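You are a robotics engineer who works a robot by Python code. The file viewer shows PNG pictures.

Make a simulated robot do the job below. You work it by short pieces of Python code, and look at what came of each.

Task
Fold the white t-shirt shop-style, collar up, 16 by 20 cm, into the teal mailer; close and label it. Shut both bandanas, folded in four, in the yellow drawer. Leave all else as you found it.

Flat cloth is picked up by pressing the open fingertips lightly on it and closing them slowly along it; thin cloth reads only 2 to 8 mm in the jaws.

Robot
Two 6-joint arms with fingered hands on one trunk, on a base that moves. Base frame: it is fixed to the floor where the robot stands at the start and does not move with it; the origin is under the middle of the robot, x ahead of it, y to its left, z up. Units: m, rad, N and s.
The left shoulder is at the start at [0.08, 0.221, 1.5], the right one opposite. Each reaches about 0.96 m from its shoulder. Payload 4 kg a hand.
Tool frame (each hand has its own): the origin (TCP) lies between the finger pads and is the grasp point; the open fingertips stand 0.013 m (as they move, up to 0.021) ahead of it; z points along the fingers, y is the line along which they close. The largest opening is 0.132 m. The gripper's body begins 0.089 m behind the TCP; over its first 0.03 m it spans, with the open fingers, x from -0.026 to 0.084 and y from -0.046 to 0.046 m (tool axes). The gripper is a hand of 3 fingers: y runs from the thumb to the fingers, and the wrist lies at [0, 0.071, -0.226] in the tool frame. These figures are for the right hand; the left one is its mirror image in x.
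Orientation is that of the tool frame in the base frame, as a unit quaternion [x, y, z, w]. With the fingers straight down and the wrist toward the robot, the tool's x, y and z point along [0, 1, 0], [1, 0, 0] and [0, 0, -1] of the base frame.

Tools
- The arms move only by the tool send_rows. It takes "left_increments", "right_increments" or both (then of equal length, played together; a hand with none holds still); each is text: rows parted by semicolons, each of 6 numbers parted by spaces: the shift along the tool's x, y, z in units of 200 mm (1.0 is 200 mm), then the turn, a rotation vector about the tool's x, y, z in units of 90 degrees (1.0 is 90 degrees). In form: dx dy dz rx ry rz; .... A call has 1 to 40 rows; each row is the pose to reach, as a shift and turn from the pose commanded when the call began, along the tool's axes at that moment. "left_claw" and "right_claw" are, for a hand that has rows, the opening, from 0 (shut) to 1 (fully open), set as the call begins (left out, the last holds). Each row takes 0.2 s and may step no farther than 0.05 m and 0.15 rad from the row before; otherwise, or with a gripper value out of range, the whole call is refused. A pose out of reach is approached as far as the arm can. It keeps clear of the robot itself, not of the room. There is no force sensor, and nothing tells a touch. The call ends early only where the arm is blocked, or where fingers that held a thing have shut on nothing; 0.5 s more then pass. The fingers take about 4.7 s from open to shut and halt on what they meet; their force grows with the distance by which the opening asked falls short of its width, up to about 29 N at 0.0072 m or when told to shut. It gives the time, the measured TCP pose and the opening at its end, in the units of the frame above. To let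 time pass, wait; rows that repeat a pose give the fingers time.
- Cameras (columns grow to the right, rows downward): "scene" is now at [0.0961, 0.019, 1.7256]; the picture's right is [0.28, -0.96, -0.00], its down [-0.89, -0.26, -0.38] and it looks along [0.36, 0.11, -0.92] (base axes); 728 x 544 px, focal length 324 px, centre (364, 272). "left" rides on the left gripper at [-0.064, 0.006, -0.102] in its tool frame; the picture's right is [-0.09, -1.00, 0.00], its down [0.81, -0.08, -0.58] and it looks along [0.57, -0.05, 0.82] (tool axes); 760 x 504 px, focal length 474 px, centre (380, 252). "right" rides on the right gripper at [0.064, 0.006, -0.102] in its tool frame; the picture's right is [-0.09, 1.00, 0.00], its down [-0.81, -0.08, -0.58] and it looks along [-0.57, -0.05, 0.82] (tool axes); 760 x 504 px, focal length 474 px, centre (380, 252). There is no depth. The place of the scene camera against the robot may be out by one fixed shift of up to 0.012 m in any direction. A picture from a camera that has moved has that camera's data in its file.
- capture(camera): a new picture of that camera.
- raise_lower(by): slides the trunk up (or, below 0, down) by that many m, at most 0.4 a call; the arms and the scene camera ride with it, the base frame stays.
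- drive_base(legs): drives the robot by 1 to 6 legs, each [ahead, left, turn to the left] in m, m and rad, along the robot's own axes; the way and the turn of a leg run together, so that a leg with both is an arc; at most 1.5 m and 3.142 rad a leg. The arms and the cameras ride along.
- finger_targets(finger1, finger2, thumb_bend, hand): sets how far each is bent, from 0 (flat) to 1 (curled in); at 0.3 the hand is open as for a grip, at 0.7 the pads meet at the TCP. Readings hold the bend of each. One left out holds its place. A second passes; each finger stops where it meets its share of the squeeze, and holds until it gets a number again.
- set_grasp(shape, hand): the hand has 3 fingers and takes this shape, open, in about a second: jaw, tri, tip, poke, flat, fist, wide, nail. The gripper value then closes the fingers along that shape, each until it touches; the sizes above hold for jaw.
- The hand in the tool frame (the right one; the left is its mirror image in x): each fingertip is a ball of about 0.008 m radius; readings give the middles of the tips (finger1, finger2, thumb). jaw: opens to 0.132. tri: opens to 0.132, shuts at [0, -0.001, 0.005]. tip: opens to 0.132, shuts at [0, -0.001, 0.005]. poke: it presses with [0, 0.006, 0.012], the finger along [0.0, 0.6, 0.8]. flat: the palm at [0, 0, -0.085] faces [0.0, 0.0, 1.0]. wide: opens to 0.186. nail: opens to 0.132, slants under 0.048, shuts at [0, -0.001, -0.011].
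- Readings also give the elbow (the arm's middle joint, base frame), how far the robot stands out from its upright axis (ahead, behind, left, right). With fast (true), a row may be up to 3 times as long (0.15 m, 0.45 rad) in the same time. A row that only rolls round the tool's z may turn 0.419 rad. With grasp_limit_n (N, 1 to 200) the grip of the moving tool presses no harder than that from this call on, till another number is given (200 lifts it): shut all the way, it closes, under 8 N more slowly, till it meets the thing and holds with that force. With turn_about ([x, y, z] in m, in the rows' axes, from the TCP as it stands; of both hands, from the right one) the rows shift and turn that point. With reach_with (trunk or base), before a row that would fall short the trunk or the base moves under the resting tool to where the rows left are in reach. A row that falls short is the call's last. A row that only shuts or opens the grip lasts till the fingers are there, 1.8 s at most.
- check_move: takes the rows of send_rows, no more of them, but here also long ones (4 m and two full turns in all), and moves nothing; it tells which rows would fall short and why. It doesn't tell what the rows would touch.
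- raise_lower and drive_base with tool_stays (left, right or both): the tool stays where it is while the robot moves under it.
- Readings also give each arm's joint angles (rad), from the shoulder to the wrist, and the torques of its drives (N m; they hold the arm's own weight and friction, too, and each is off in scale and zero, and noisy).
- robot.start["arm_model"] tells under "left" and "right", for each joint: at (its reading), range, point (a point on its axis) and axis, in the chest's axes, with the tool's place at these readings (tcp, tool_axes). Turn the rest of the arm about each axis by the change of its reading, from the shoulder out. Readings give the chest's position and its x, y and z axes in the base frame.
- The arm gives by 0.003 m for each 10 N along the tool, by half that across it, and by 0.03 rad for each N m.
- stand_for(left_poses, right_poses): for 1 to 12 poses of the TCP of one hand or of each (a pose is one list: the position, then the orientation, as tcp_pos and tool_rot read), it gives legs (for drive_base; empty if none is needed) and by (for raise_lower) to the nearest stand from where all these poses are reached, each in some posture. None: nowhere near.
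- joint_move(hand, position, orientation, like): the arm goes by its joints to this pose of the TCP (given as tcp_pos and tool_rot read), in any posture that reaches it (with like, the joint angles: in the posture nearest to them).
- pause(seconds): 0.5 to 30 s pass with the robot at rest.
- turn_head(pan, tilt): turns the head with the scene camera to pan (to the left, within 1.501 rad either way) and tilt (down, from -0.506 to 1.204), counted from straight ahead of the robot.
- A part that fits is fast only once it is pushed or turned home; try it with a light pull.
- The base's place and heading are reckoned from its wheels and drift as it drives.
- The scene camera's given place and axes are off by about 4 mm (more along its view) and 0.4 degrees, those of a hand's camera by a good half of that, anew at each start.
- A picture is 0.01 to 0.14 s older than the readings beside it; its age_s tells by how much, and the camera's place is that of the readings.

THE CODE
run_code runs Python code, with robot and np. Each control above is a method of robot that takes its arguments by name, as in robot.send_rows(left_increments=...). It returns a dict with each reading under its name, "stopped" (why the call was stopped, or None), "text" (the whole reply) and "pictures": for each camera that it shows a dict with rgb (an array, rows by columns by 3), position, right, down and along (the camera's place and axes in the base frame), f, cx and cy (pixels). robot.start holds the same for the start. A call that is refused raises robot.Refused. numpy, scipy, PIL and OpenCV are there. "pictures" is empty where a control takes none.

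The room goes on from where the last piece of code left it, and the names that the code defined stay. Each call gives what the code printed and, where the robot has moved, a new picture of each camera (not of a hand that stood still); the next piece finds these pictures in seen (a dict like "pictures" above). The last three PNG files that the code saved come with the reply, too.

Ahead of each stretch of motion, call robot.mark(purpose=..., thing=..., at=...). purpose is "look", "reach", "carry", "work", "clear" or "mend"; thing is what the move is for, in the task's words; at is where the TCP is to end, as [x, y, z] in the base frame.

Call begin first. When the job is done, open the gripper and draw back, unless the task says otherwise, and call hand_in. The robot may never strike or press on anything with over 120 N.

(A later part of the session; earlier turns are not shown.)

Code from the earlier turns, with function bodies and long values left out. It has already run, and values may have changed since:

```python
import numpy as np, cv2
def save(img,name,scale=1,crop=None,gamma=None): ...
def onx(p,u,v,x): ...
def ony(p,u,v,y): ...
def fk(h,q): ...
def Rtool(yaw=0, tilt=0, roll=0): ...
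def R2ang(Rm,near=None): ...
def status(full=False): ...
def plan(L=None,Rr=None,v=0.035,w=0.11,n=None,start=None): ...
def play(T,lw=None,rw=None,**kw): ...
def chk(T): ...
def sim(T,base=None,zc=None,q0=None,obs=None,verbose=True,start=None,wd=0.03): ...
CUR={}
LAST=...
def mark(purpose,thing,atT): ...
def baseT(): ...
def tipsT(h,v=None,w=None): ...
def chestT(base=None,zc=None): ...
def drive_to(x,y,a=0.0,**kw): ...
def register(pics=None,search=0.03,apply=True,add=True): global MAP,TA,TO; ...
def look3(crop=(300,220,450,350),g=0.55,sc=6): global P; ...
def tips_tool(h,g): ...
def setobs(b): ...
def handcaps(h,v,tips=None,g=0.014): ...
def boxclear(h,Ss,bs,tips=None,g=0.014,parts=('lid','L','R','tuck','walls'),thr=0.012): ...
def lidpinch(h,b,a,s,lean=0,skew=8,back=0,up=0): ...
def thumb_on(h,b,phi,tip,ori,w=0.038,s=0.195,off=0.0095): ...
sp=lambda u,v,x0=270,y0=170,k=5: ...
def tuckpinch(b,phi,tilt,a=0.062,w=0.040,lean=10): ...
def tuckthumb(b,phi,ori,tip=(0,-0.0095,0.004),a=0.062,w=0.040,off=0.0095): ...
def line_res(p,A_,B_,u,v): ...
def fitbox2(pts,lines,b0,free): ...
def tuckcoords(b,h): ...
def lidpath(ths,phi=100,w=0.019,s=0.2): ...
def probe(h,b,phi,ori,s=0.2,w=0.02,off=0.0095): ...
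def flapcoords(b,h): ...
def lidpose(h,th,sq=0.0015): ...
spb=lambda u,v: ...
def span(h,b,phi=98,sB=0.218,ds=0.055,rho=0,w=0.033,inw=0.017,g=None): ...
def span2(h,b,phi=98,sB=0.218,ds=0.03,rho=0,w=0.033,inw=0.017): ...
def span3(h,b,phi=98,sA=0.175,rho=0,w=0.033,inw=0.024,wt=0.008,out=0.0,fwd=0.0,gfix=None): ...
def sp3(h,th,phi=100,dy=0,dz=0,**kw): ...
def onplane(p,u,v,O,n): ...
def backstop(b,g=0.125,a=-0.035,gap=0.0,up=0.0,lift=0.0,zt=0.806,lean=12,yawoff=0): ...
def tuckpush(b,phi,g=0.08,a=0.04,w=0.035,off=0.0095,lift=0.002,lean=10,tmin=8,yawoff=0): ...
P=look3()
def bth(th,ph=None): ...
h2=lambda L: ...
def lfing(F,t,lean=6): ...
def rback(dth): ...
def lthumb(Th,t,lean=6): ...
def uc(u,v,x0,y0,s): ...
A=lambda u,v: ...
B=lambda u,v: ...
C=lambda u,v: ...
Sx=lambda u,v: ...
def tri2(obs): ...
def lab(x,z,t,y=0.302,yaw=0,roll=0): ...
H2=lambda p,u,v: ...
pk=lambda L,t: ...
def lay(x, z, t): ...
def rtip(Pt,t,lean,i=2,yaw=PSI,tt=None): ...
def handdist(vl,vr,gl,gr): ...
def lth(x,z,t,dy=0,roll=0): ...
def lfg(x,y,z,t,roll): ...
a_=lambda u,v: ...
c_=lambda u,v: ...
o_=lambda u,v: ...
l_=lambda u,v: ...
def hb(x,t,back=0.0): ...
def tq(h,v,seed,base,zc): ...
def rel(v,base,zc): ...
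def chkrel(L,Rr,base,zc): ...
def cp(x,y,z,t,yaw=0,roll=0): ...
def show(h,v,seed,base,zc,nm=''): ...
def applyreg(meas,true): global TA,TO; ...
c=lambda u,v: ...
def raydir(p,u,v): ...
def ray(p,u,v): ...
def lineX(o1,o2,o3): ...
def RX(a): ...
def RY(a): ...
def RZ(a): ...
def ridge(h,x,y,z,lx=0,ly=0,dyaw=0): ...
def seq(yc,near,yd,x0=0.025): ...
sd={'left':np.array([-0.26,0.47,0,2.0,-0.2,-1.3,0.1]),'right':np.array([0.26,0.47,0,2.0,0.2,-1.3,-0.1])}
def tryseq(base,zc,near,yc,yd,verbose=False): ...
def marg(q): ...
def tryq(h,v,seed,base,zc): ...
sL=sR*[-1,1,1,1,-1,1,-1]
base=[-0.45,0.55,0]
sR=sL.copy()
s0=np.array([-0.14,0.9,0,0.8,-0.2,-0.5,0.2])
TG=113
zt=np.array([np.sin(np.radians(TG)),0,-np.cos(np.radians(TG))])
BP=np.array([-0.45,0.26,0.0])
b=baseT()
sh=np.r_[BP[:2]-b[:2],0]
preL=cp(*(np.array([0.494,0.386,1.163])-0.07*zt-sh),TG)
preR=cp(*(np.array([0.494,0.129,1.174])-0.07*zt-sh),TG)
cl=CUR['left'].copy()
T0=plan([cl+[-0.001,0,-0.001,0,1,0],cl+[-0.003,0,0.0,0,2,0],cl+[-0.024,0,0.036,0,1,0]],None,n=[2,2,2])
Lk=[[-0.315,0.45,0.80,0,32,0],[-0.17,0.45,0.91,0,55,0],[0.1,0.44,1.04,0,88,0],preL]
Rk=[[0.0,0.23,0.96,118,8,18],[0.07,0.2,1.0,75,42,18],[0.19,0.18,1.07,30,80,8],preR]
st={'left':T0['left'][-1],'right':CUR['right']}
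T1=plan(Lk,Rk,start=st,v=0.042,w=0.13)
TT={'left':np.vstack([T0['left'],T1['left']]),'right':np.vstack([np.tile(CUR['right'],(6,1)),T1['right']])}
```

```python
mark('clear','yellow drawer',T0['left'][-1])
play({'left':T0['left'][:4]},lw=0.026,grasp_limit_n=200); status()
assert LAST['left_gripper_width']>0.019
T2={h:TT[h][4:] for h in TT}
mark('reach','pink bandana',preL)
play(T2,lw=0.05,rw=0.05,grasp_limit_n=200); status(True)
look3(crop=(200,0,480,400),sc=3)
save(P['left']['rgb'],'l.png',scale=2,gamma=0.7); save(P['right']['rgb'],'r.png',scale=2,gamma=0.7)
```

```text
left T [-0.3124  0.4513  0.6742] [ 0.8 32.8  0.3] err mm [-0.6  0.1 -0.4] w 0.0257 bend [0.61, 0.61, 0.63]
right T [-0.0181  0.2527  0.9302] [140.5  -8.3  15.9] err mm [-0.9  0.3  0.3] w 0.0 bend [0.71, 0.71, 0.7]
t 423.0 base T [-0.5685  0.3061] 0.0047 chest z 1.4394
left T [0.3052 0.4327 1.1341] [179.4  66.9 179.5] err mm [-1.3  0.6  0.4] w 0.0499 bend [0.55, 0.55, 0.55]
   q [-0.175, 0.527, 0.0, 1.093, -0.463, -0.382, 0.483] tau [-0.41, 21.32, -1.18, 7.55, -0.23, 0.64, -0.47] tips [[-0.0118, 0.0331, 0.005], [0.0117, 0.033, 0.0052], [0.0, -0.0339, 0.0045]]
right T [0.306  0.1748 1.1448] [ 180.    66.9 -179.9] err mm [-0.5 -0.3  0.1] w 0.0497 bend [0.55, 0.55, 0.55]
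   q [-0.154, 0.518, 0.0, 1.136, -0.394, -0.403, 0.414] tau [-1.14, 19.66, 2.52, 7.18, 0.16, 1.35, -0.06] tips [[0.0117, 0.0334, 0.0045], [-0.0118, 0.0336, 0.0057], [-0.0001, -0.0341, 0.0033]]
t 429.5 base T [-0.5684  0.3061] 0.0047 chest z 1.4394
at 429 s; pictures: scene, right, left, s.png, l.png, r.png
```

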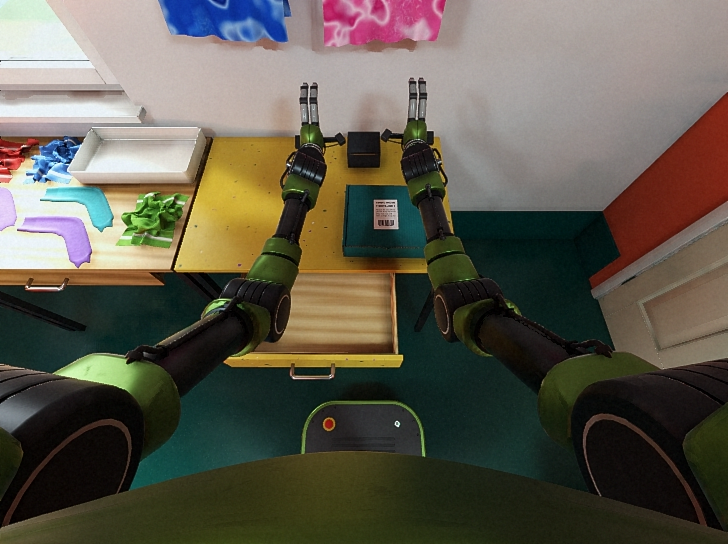

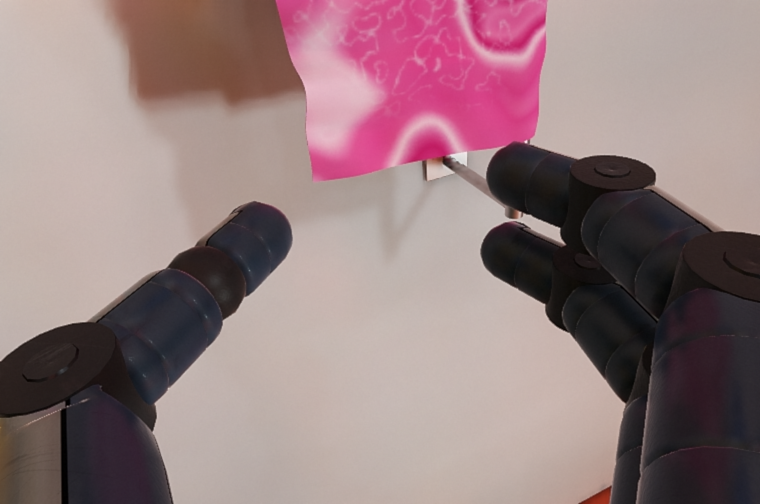

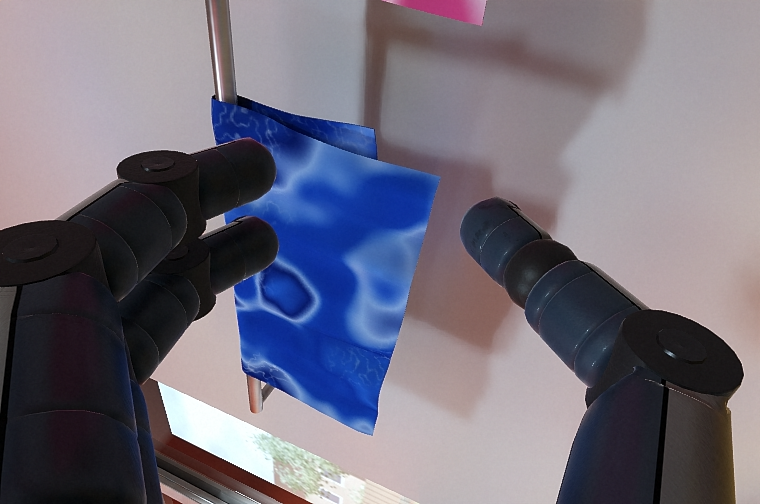

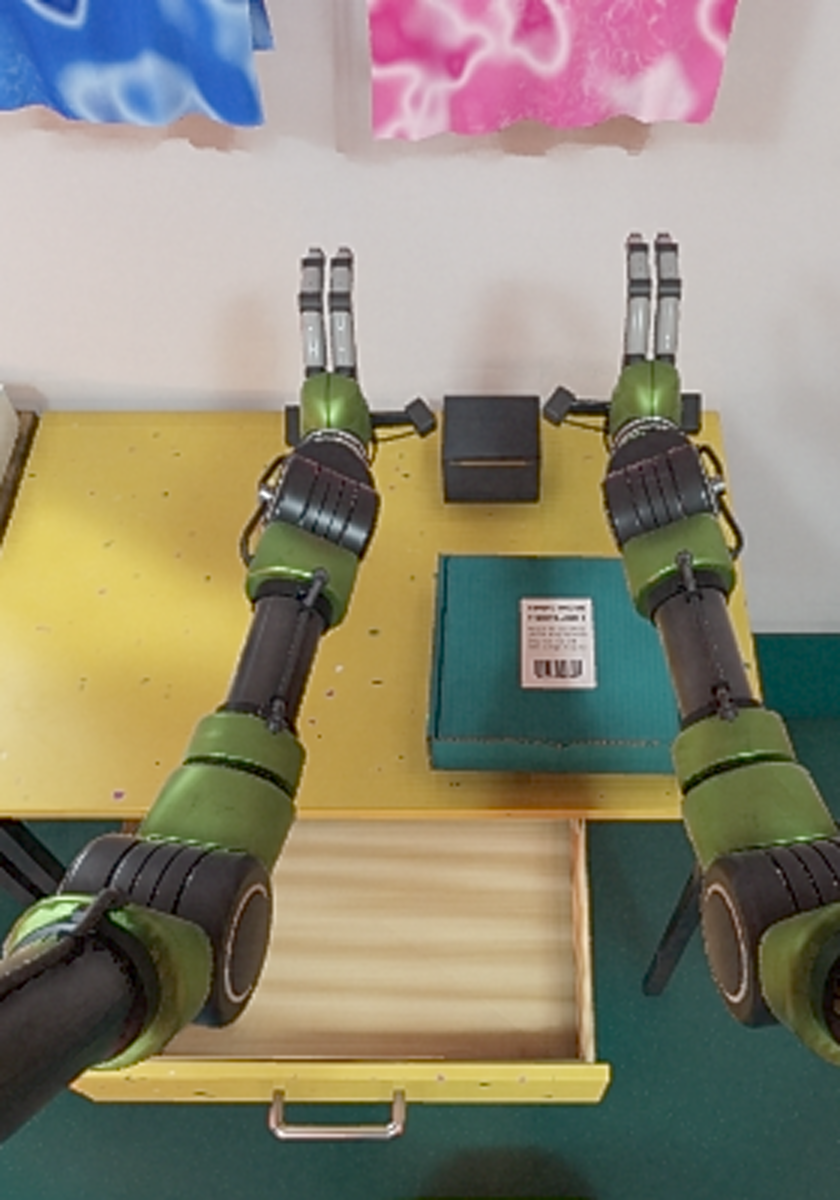

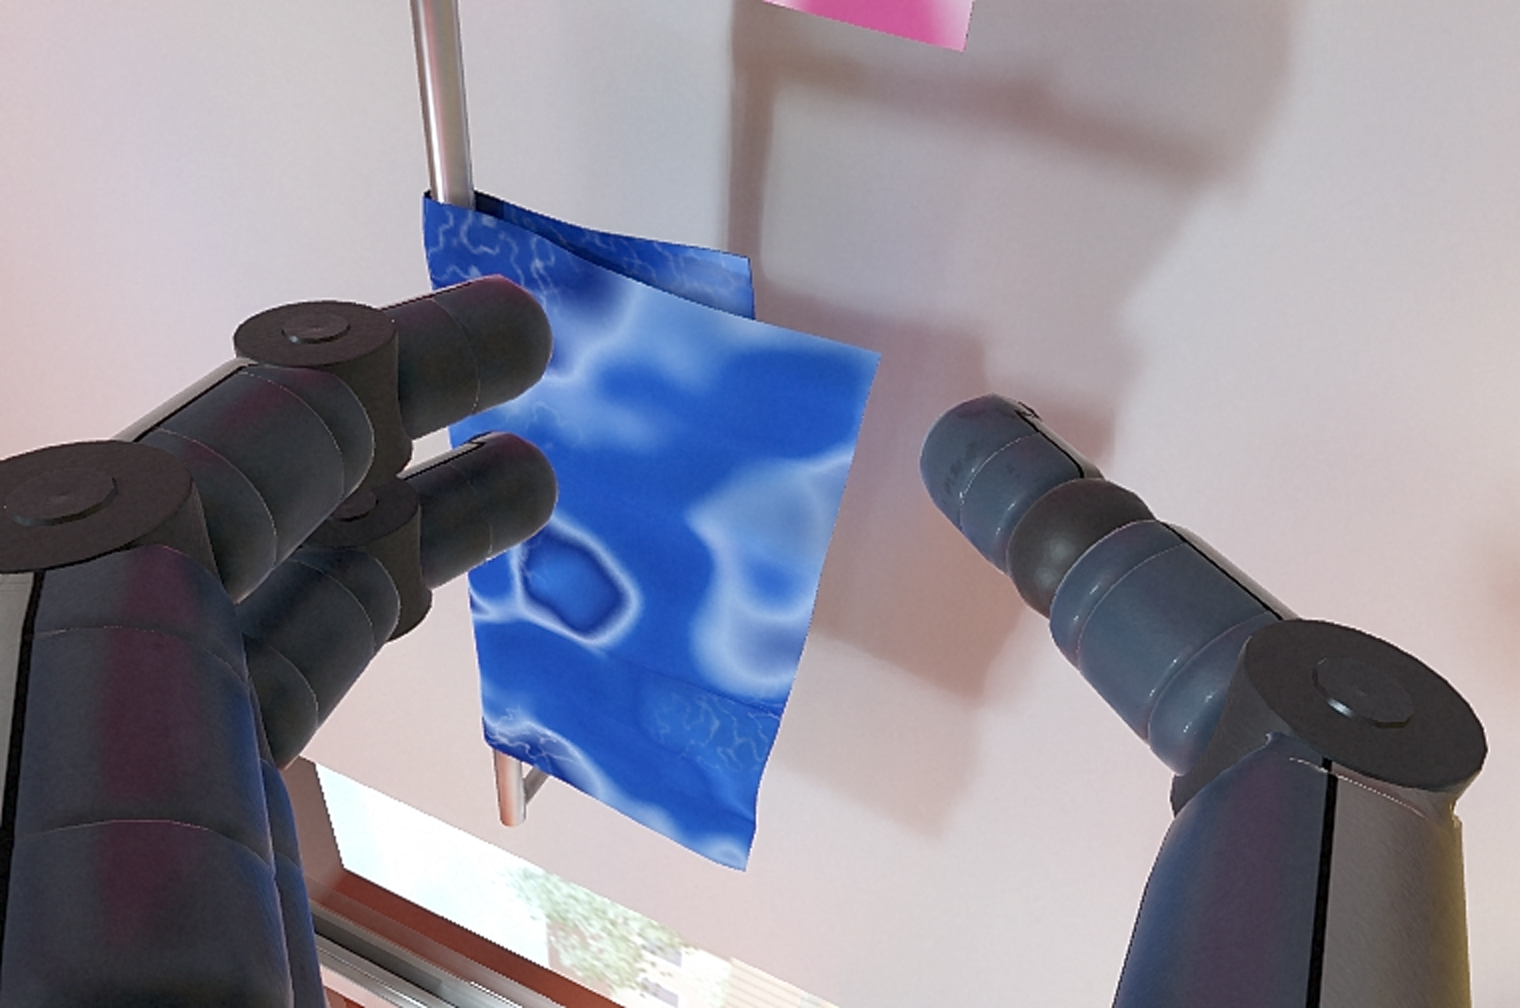

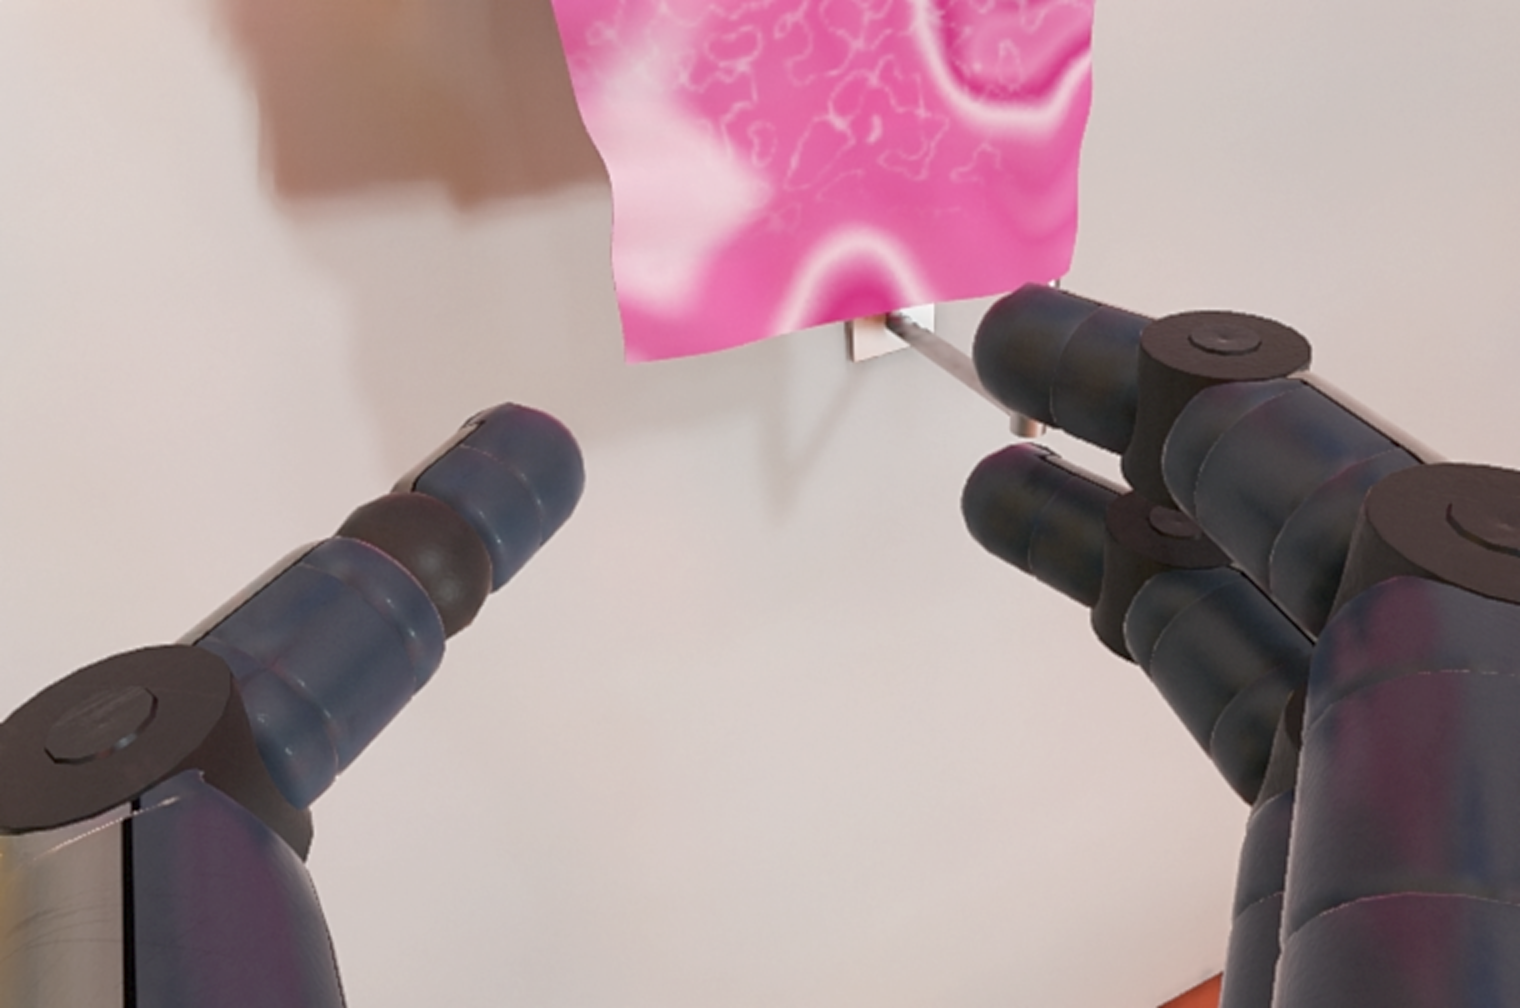

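```python
PB0=dict(P)
_R2ang=R2ang
def R2ang(Rm,ref=None,*a,**k):
    v=np.array(_R2ang(Rm,ref,*a,**k) if ref is not None else _R2ang(Rm),float)
    if ref is None: return v
    ref=np.array(ref,float); w=np.array([v[0]+180,180-v[1],v[2]+180]); best=None
    for c_ in (v,w):
        c_=c_.copy(); c_+=360*np.round((ref-c_)/360)
        if np.abs(Rtool(*c_)-Rm).max()<1e-4 and (best is None or np.abs(c_-ref).sum()<np.abs(best-ref).sum()): best=c_
    return v if best is None else best
print(R2ang(Rtool(0,113,0),[0,110,0]),R2ang(Rtool(170,-20,10),[180,0,0]),CUR)
mark('reach','pink bandana',[0.425,0.386,1.134])
drive_to(-0.45,0.26,0.0)
print(register(search=0.008,apply=False,add=False)); print(CUR)
look3(crop=(230,0,480,160),sc=6)
save(P['left']['rgb'],'l.png',scale=2,gamma=0.7); save(P['right']['rgb'],'r.png',scale=2,gamma=0.7)
```

```text
[  0. 113.   0.] [170. -20.  10.] {'left': array([  0.3066,   0.4321,   1.1337,   0.    , 113.    ,   0.    ]), 'right': array([  0.3066,   0.1751,   1.1447,  -0.    , 113.    ,  -0.    ])}
left T [0.4241 0.3821 1.1347] [  0.4 113.    0.4] err mm [0. 0. 0.] w 0.0499 bend [0.55, 0.55, 0.55]
right T [0.4226 0.1249 1.1457] [  1.1 113.2   1. ] err mm [0. 0. 0.] w 0.0497 bend [0.55, 0.55, 0.55]
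t 431.7 base T [-0.4566  0.262 ] -0.0013 chest z 1.4394
register: 6 of 8 spots, shift mm [-1.9  1.6] deg 0.1 rms mm 0.9
[-0.0019  0.0016  0.0018]
{'left': array([  0.4241,   0.3821,   1.1347,   0.3521, 113.006 ,   0.3652]), 'right': array([  0.4226,   0.1249,   1.1457,   1.0857, 113.1889,   1.0283])}
at 432 s; pictures: scene, right, left, s.png, l.png, r.png
```

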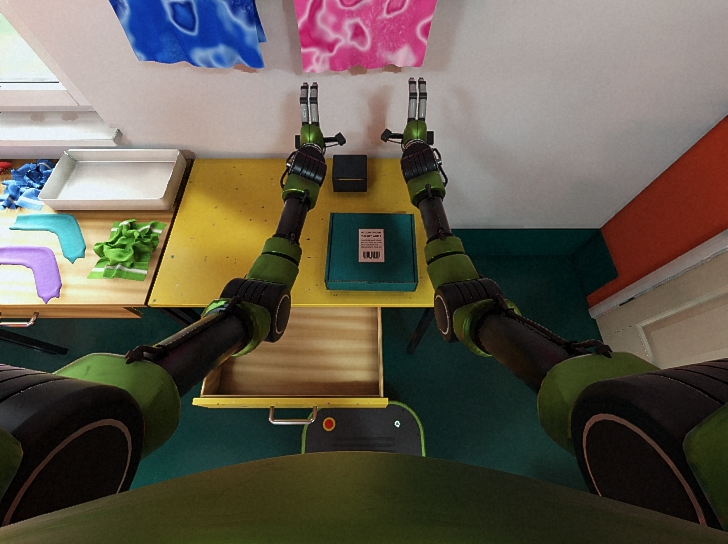

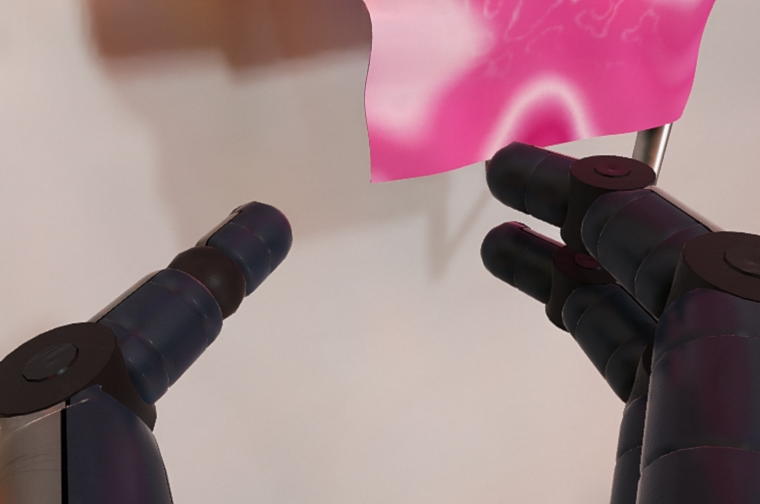

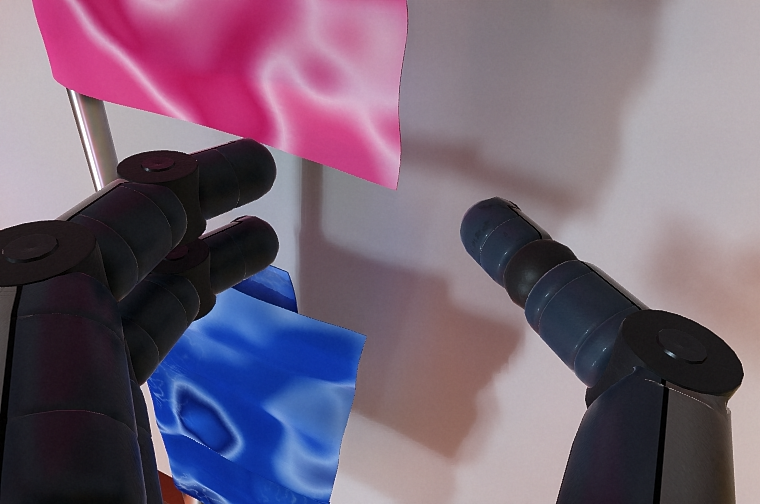

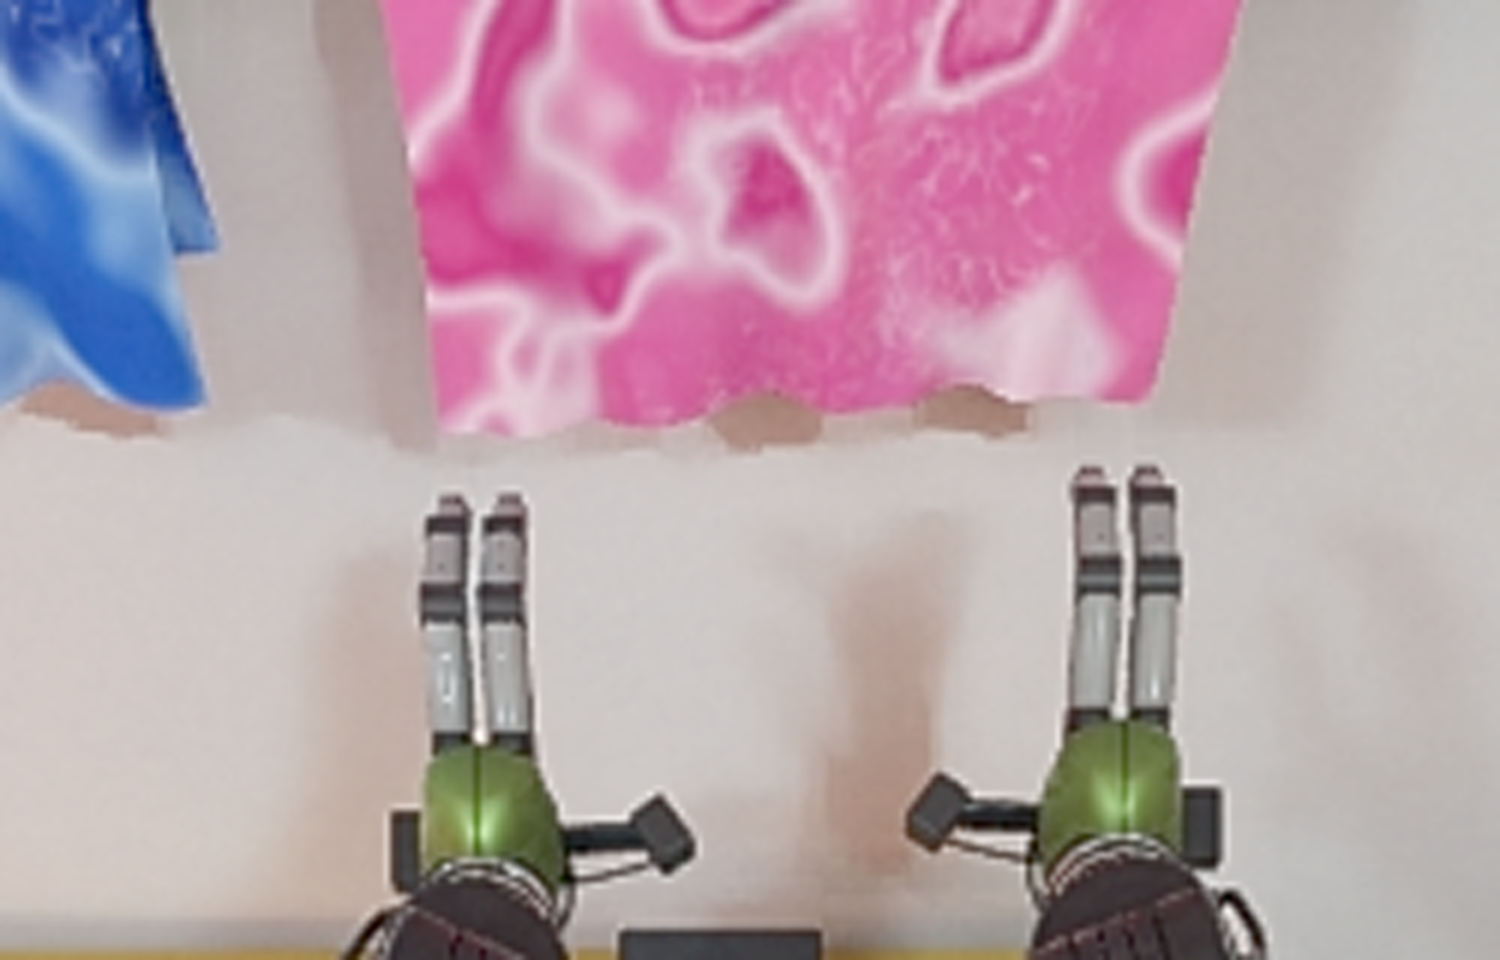

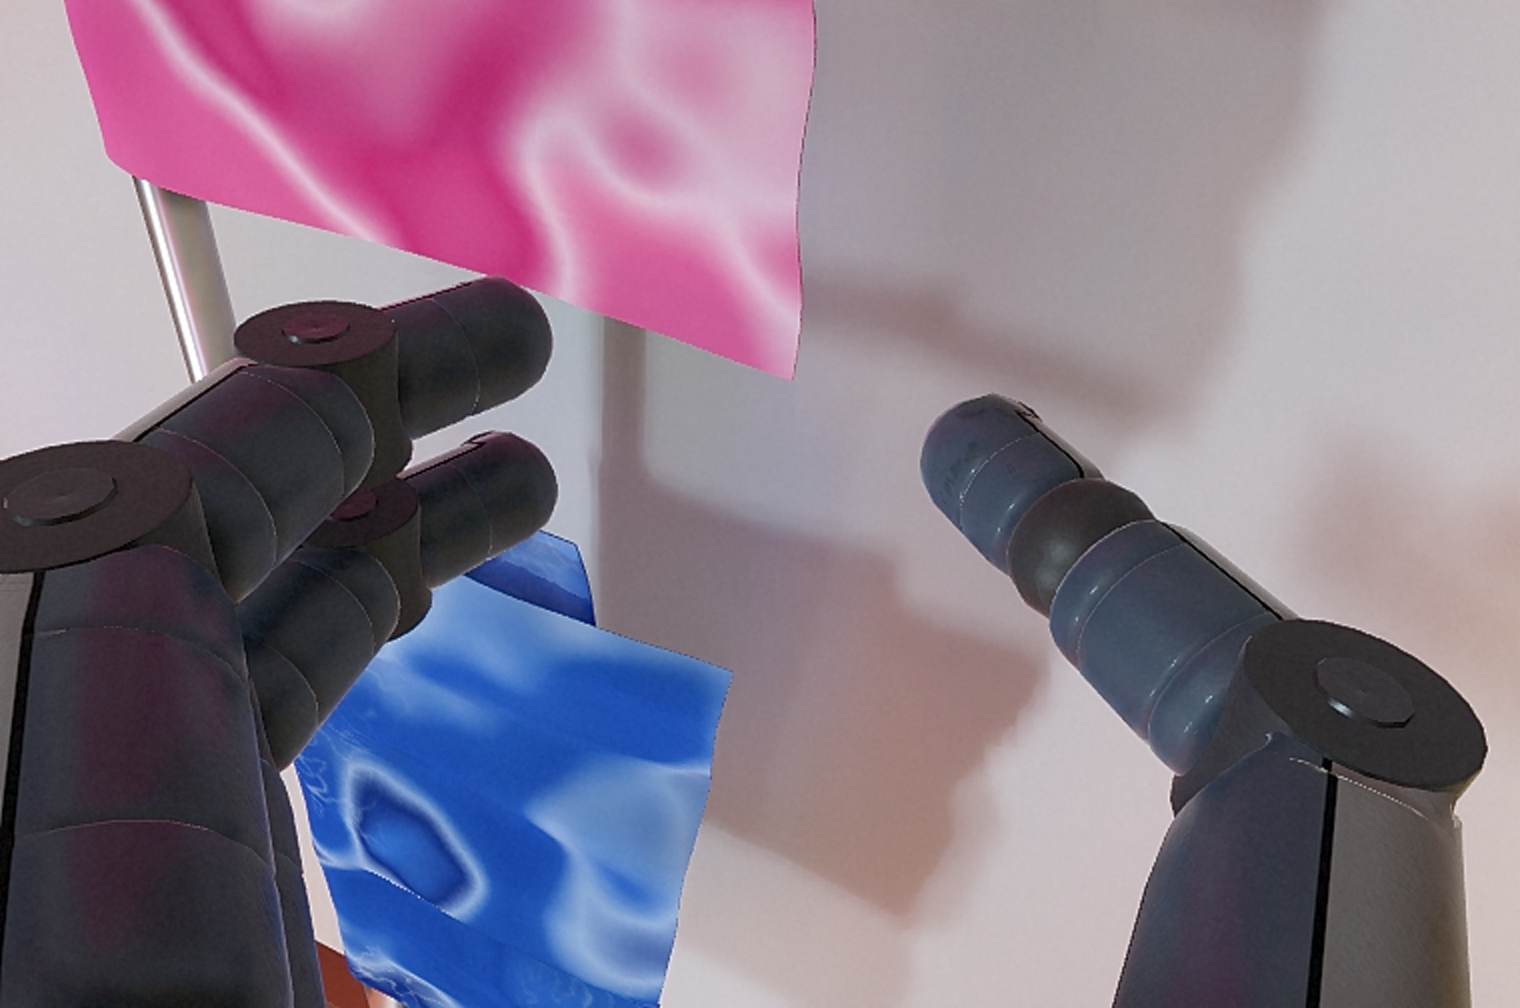

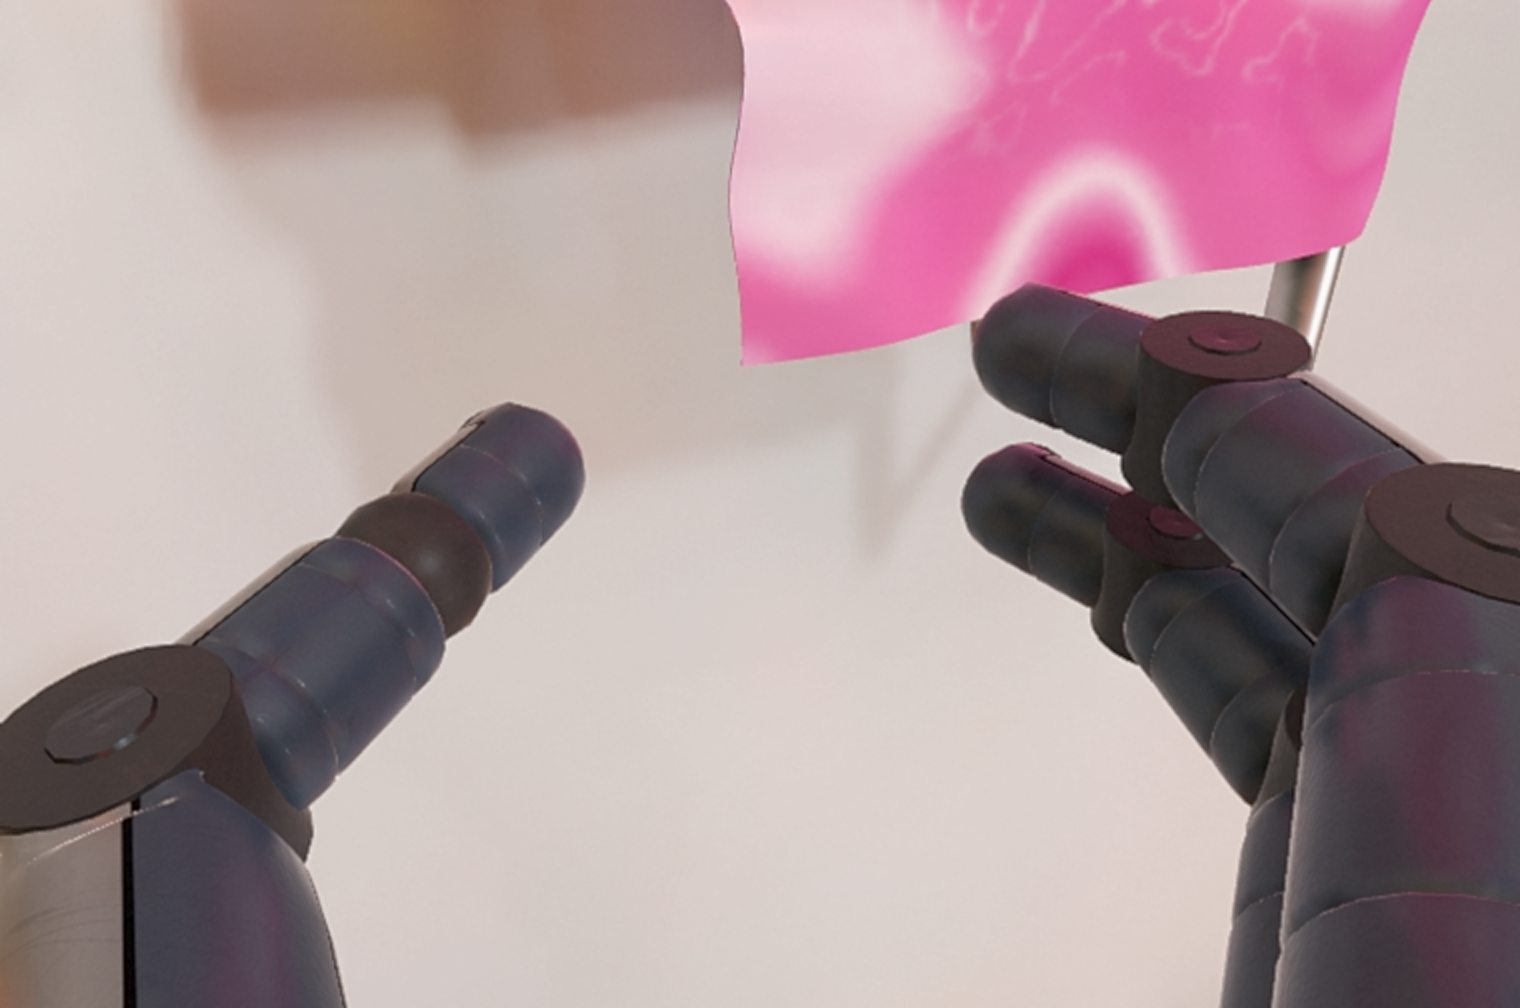

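```python
S=P['scene']; c=lambda u,v:(S,*uc(u,v,230,0,6)); pl,pr=P['left'],P['right']
pL,e=tri2([H2(pl,793,380),c(440,435)]); print(pL.round(4),e)
pR,e=tri2([H2(pr,742,365),c(1153,402)]); print(pR.round(4),e)
print('two-view',tri2([H2(pl,793,380),H2(PB0['left'],964,52)]),tri2([H2(pr,742,365),H2(PB0['right'],625,363)]))
# bottom edge points seen by the hand camera, cut with the scene's edge
eL=[(800,300),(798,220),(808,100)]; eR=[(738,290),(730,205),(742,100)]
for uv in eL: print('L',lineX(c(440,435),c(540,436),H2(pl,*uv)).round(4))
for uv in eR: print('R',lineX(c(1153,402),c(1030,402),H2(pr,*uv)).round(4))
print('top', onx(*H2(pl,110,160),0.49).round(4), onx(*H2(pr,1362,236),0.49).round(4))
print('blue R',tri2([H2(pl,733,671),c(205,402),H2(PB0['left'],880,354)]))
print('blue back R',tri2([H2(pl,576,543),c(218,252),H2(PB0['left'],748,258)]))
print(LAST['chest position'],LAST['robot x, y, heading'],chestT()[0])
```

```text
[0.4981 0.4089 1.1522] [[0.1, 0.6], [0.3, -0.2]]
[0.4927 0.1037 1.1675] [[0.0, -0.2], [0.1, 0.1]]
two-view (array([0.5019, 0.4108, 1.1531]), [[0.8, 0.4], [-0.6, -0.3]]) (array([0.4872, 0.107 , 1.1657]), [[0.1, -1.2], [-0.0, 0.7]])
L [0.4965 0.3899 1.1524]
L [0.4937 0.3731 1.1539]
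L [0.4926 0.3515 1.1542]
R [0.492  0.1197 1.1681]
R [0.4918 0.1362 1.1683]
R [0.4875 0.1545 1.1709]
top [0.49   0.396  1.3358] [0.49   0.094  1.3363]
blue R (array([0.5076, 0.5103, 1.1621]), [[-0.1, 1.5], [-0.2, -0.6], [0.4, -1.0]])
blue back R (array([0.5146, 0.4902, 1.2178]), [[-0.1, 1.6], [-0.0, -0.7], [0.4, -1.1]])
[-0.1496, 0.0608, 1.4394] [-0.159, 0.0604, 0.138] [-0.4506  0.262   1.4354]
at 432 s; pictures: none, as the robot has not moved
```

```python
print(LAST['text'][-420:]); print(LAST['chest axes'])
for h in ('left','right'):
    q=np.array(LAST[h+'_joint angles']); C_,Rc=chestT(); print(h,(C_+Rc@fk(h,q)[0]).round(4),CUR[h][:3])
gL=np.array([0.4955,0.385,1.153]); gR=np.array([0.492,0.128,1.168])   # hem points
def gripkeys(g):
    return [cp(g[0]-0.022,g[1],g[2]+0.006,TG),cp(g[0]+0.003,g[1],g[2]+0.016,TG),cp(g[0]+0.005,g[1],g[2]+0.031,TG)]
T=plan(gripkeys(gL),gripkeys(gR),n=[3,2,2]); sim(T,wd=0.05); chk(T)
tt=tips_tool('left',0.05)
for v in T['left']: print((v[:3]+tt@Rtool(*v[3:]).T)[[0,2]][:,[0,2]].round(4).tolist())
```

```text
, 1.14, -0.393, -0.407, 0.41]
right_joint torques: [-0.77, 19.74, 2.6, 7.41, 0.15, 1.35, -0.08]
right_elbow: [0.165, -0.085, 1.132]
trunk travel left (down, up): [-0.692, 0.148]
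robot x, y, heading: [-0.159, 0.0604, 0.138]
stands out: [0.9, 0.29, 0.3, 0.3]
chest position: [-0.1496, 0.0608, 1.4394]
chest axes: [[0.9905, 0.1378, -0.0027], [-0.1378, 0.9905, -0.0002], [0.0027, 0.0006, 1.0]]
head pan, tilt: [0.002, 1.101]
[[0.9905, 0.1378, -0.0027], [-0.1378, 0.9905, -0.0002], [0.0027, 0.0006, 1.0]]
left [0.4175 0.3824 1.1367] [0.4241 0.3821 1.1347]
right [0.4158 0.125  1.1478] [0.4226 0.1249 1.1457]
rows 7
  left {'err': 0.0, 'marg': 0.603, 'dq': 0.116, 'j4': 0.638, 'at': (4, 4)} q [-0.15  0.83  0.    0.69 -0.52 -0.29  0.55]
  right {'err': 0.0, 'marg': 0.719, 'dq': 0.101, 'j4': 0.754, 'at': (4, 4)} q [-0.14  0.8   0.    0.79 -0.39 -0.35  0.41]
  clear {}
every row is in reach
left fingertips at the last pose, as now bent (base frame): [[0.76, 0.302, 1.214], [0.757, 0.325, 1.214], [0.784, 0.317, 1.152]]
right fingertips at the last pose, as now bent (base frame): [[0.79, 0.07, 1.229], [0.794, 0.046, 1.229], [0.817, 0.062, 1.167]]
[[0.427, 1.1728], [0.4523, 1.1108]]
[[0.4443, 1.1816], [0.4696, 1.1196]]
[[0.4606, 1.1894], [0.4859, 1.1273]]
[[0.476, 1.1944], [0.5013, 1.1323]]
[[0.4856, 1.1994], [0.5109, 1.1373]]
[[0.487, 1.2078], [0.5123, 1.1457]]
[[0.4876, 1.2144], [0.5129, 1.1523]]
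at 432 s; pictures: scene
```

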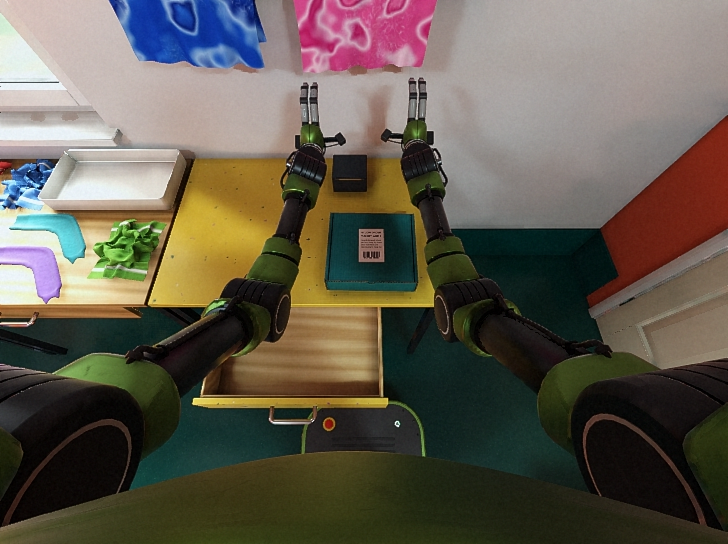

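```python
mark('reach','pink bandana',T['left'][-1])
play(T); status()
look3(crop=(230,0,480,160),sc=6)
save(P['left']['rgb'],'l.png',scale=1.5,gamma=0.7); save(P['right']['rgb'],'r.png',scale=1.5,gamma=0.7)
```

```text
left T [0.4956 0.3851 1.1828] [  0.2 113.    0.2] err mm [-0.3  0.1  0.8] w 0.0499 bend [0.55, 0.55, 0.55]
right T [0.4923 0.1281 1.197 ] [ -0.3 113.3  -0.2] err mm [-0.1  0.1 -0. ] w 0.0497 bend [0.55, 0.55, 0.55]
t 434.7 base T [-0.4566  0.262 ] -0.0013 chest z 1.4394
at 435 s; pictures: scene, right, left, s.png, l.png, r.png
```

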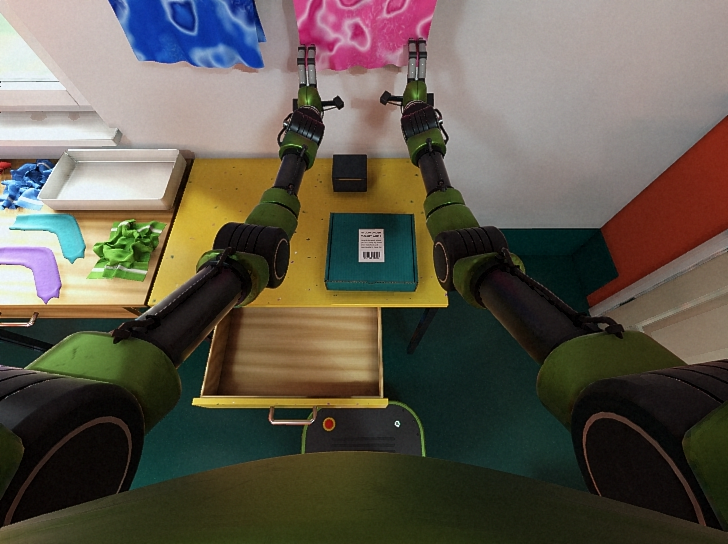

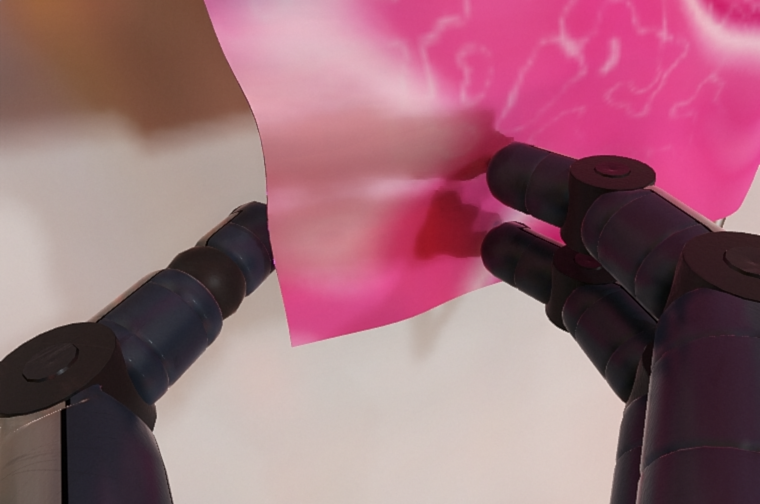

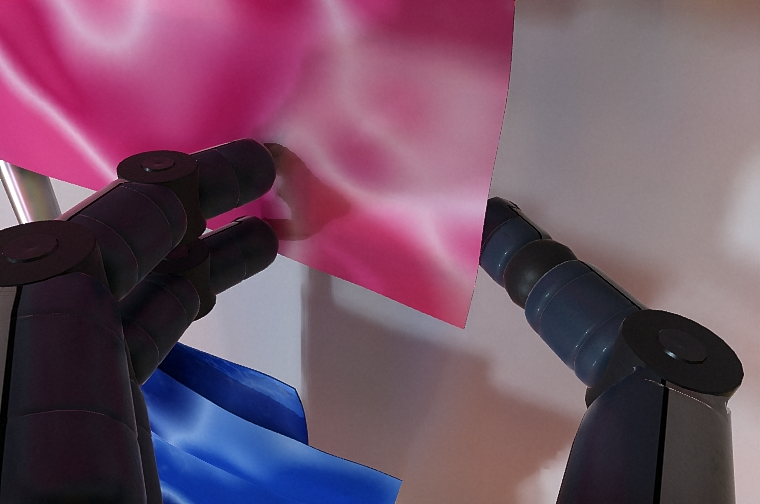

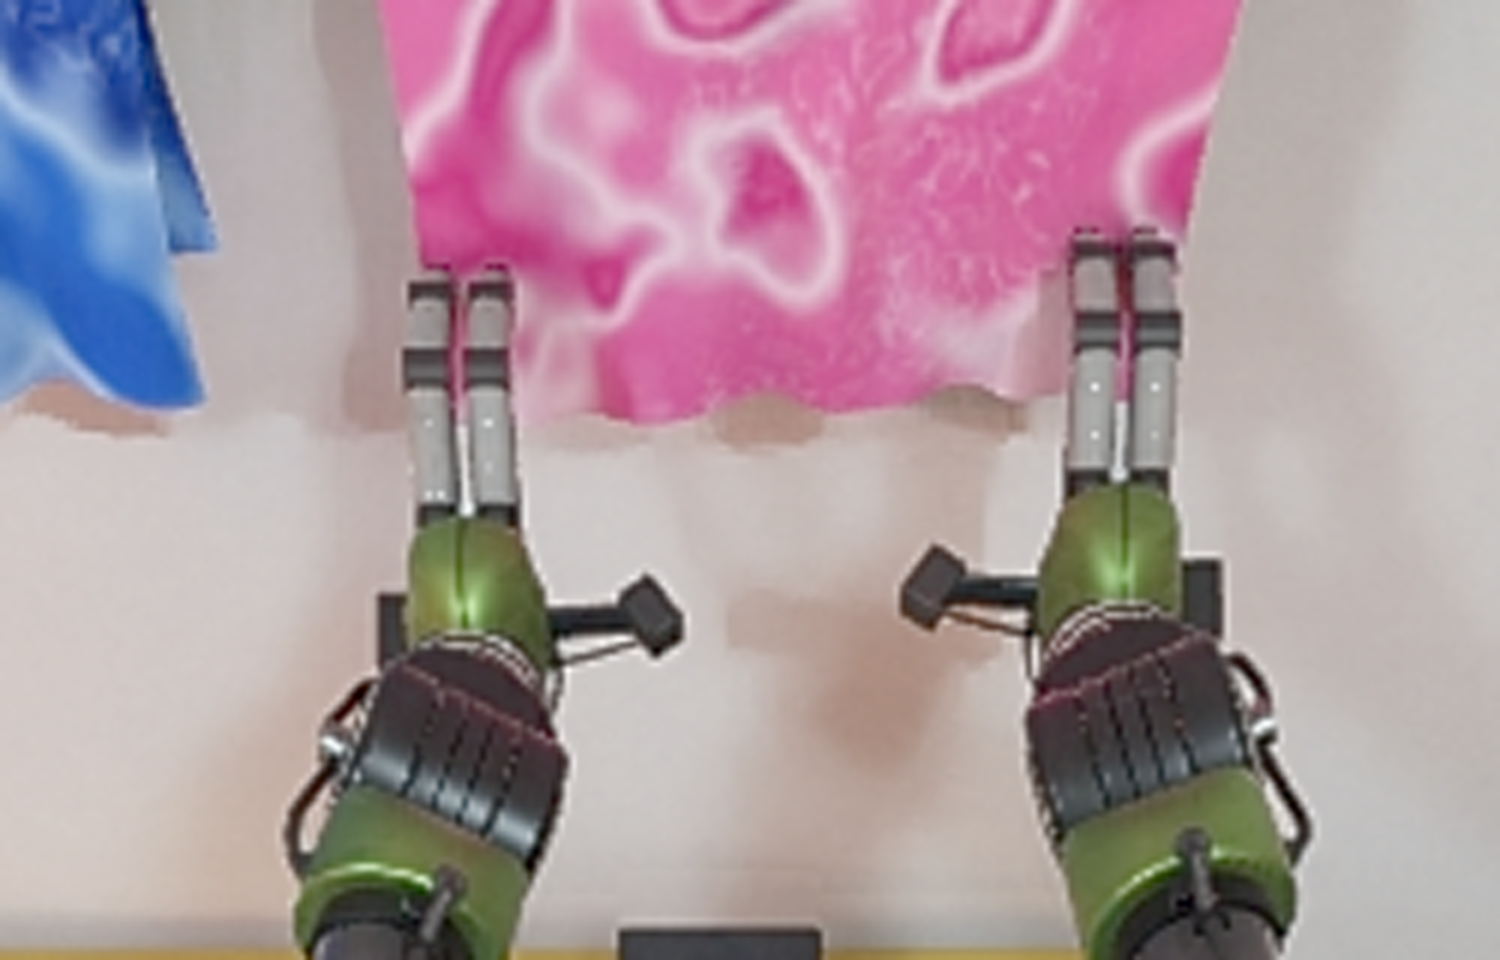

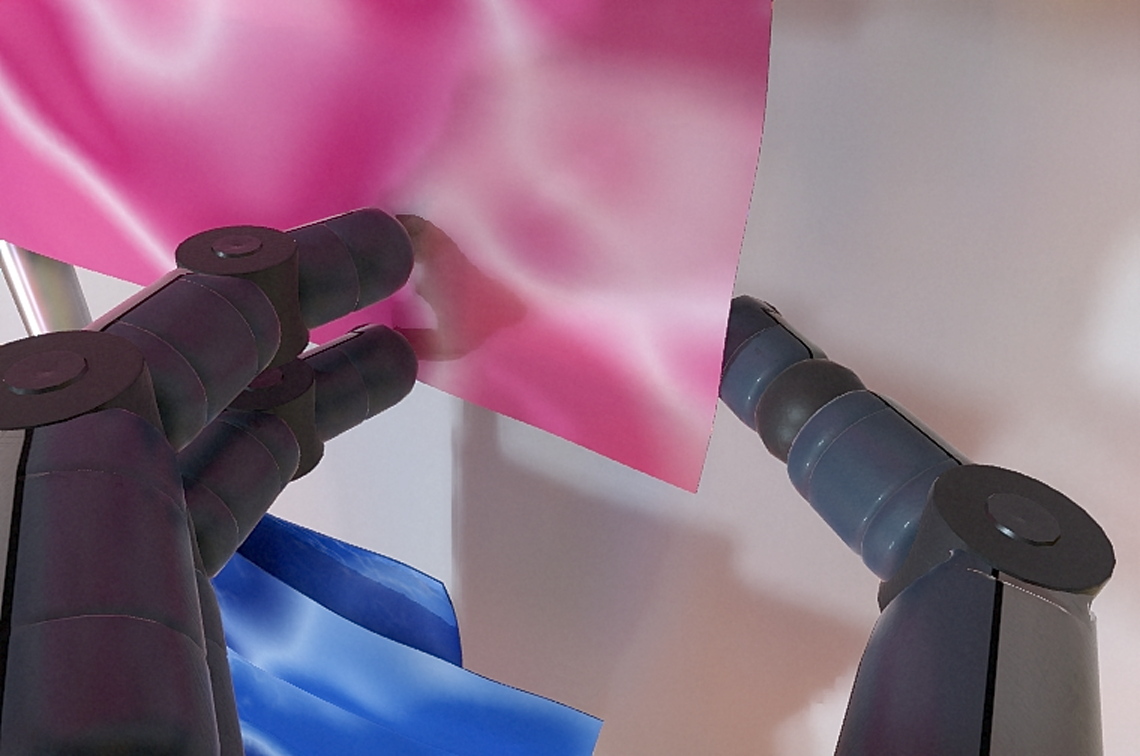

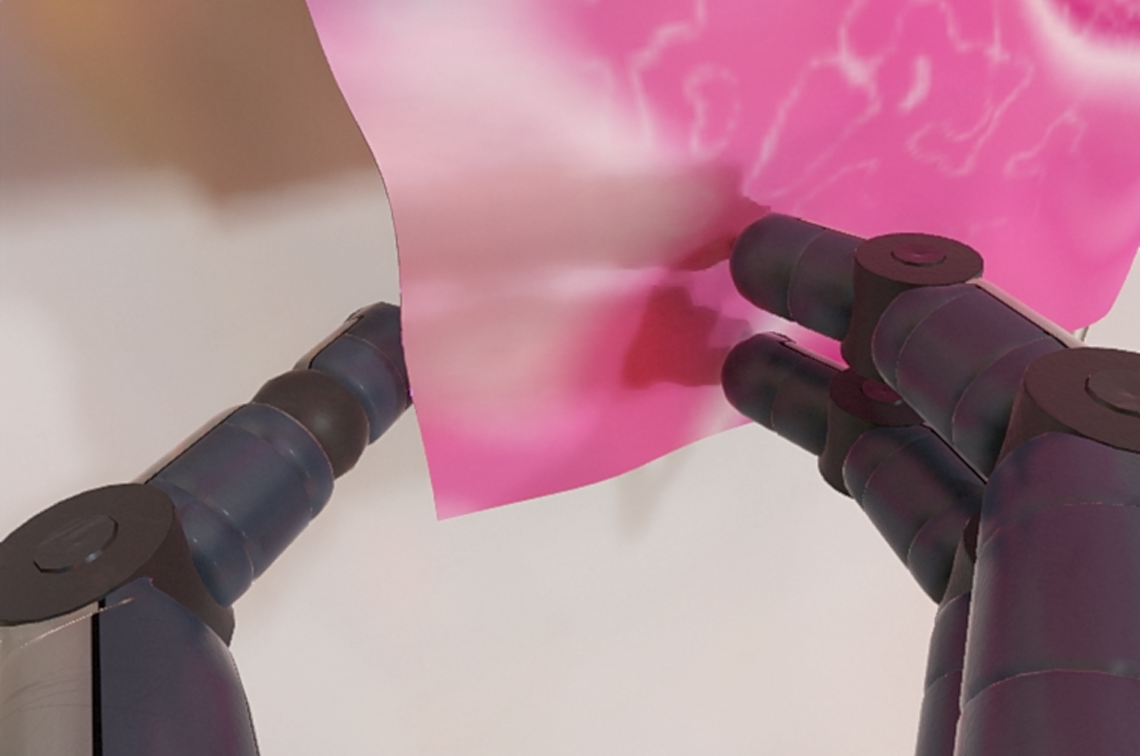

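```python
pl,pr=P['left'],P['right']
def intool(h,X): v=CUR[h]; return (Rtool(*v[3:]).T@(X-v[:3])).round(4)
for h,p,uvs in (('left',pl,[((465,328),0.4089),((483,235),0.385)]),('right',pr,[((292,346),0.1037),((271,235),0.128)])):
    for uv,y in uvs:
        X=ony(p,*uv,y); print(h,X.round(4),intool(h,X))
print(tipsT('left').round(4),tipsT('right').round(4))
```

```text
left [0.498  0.4089 1.1522] [ 0.0239 -0.0283 -0.0098]
left [0.5093 0.385  1.1549] [ 0.     -0.0302  0.0017]
right [0.4919 0.1037 1.1674] [-0.0243 -0.0271 -0.012 ]
right [0.5088 0.128  1.171 ] [ 0.     -0.0304  0.0049]
[[0.4873 0.3733 1.2152]
 [0.4875 0.3968 1.2152]
 [0.5129 0.3851 1.1533]] [[0.4833 0.1397 1.2295]
 [0.4843 0.1162 1.2301]
 [0.5088 0.1281 1.167 ]]
at 435 s; pictures: none, as the robot has not moved
```

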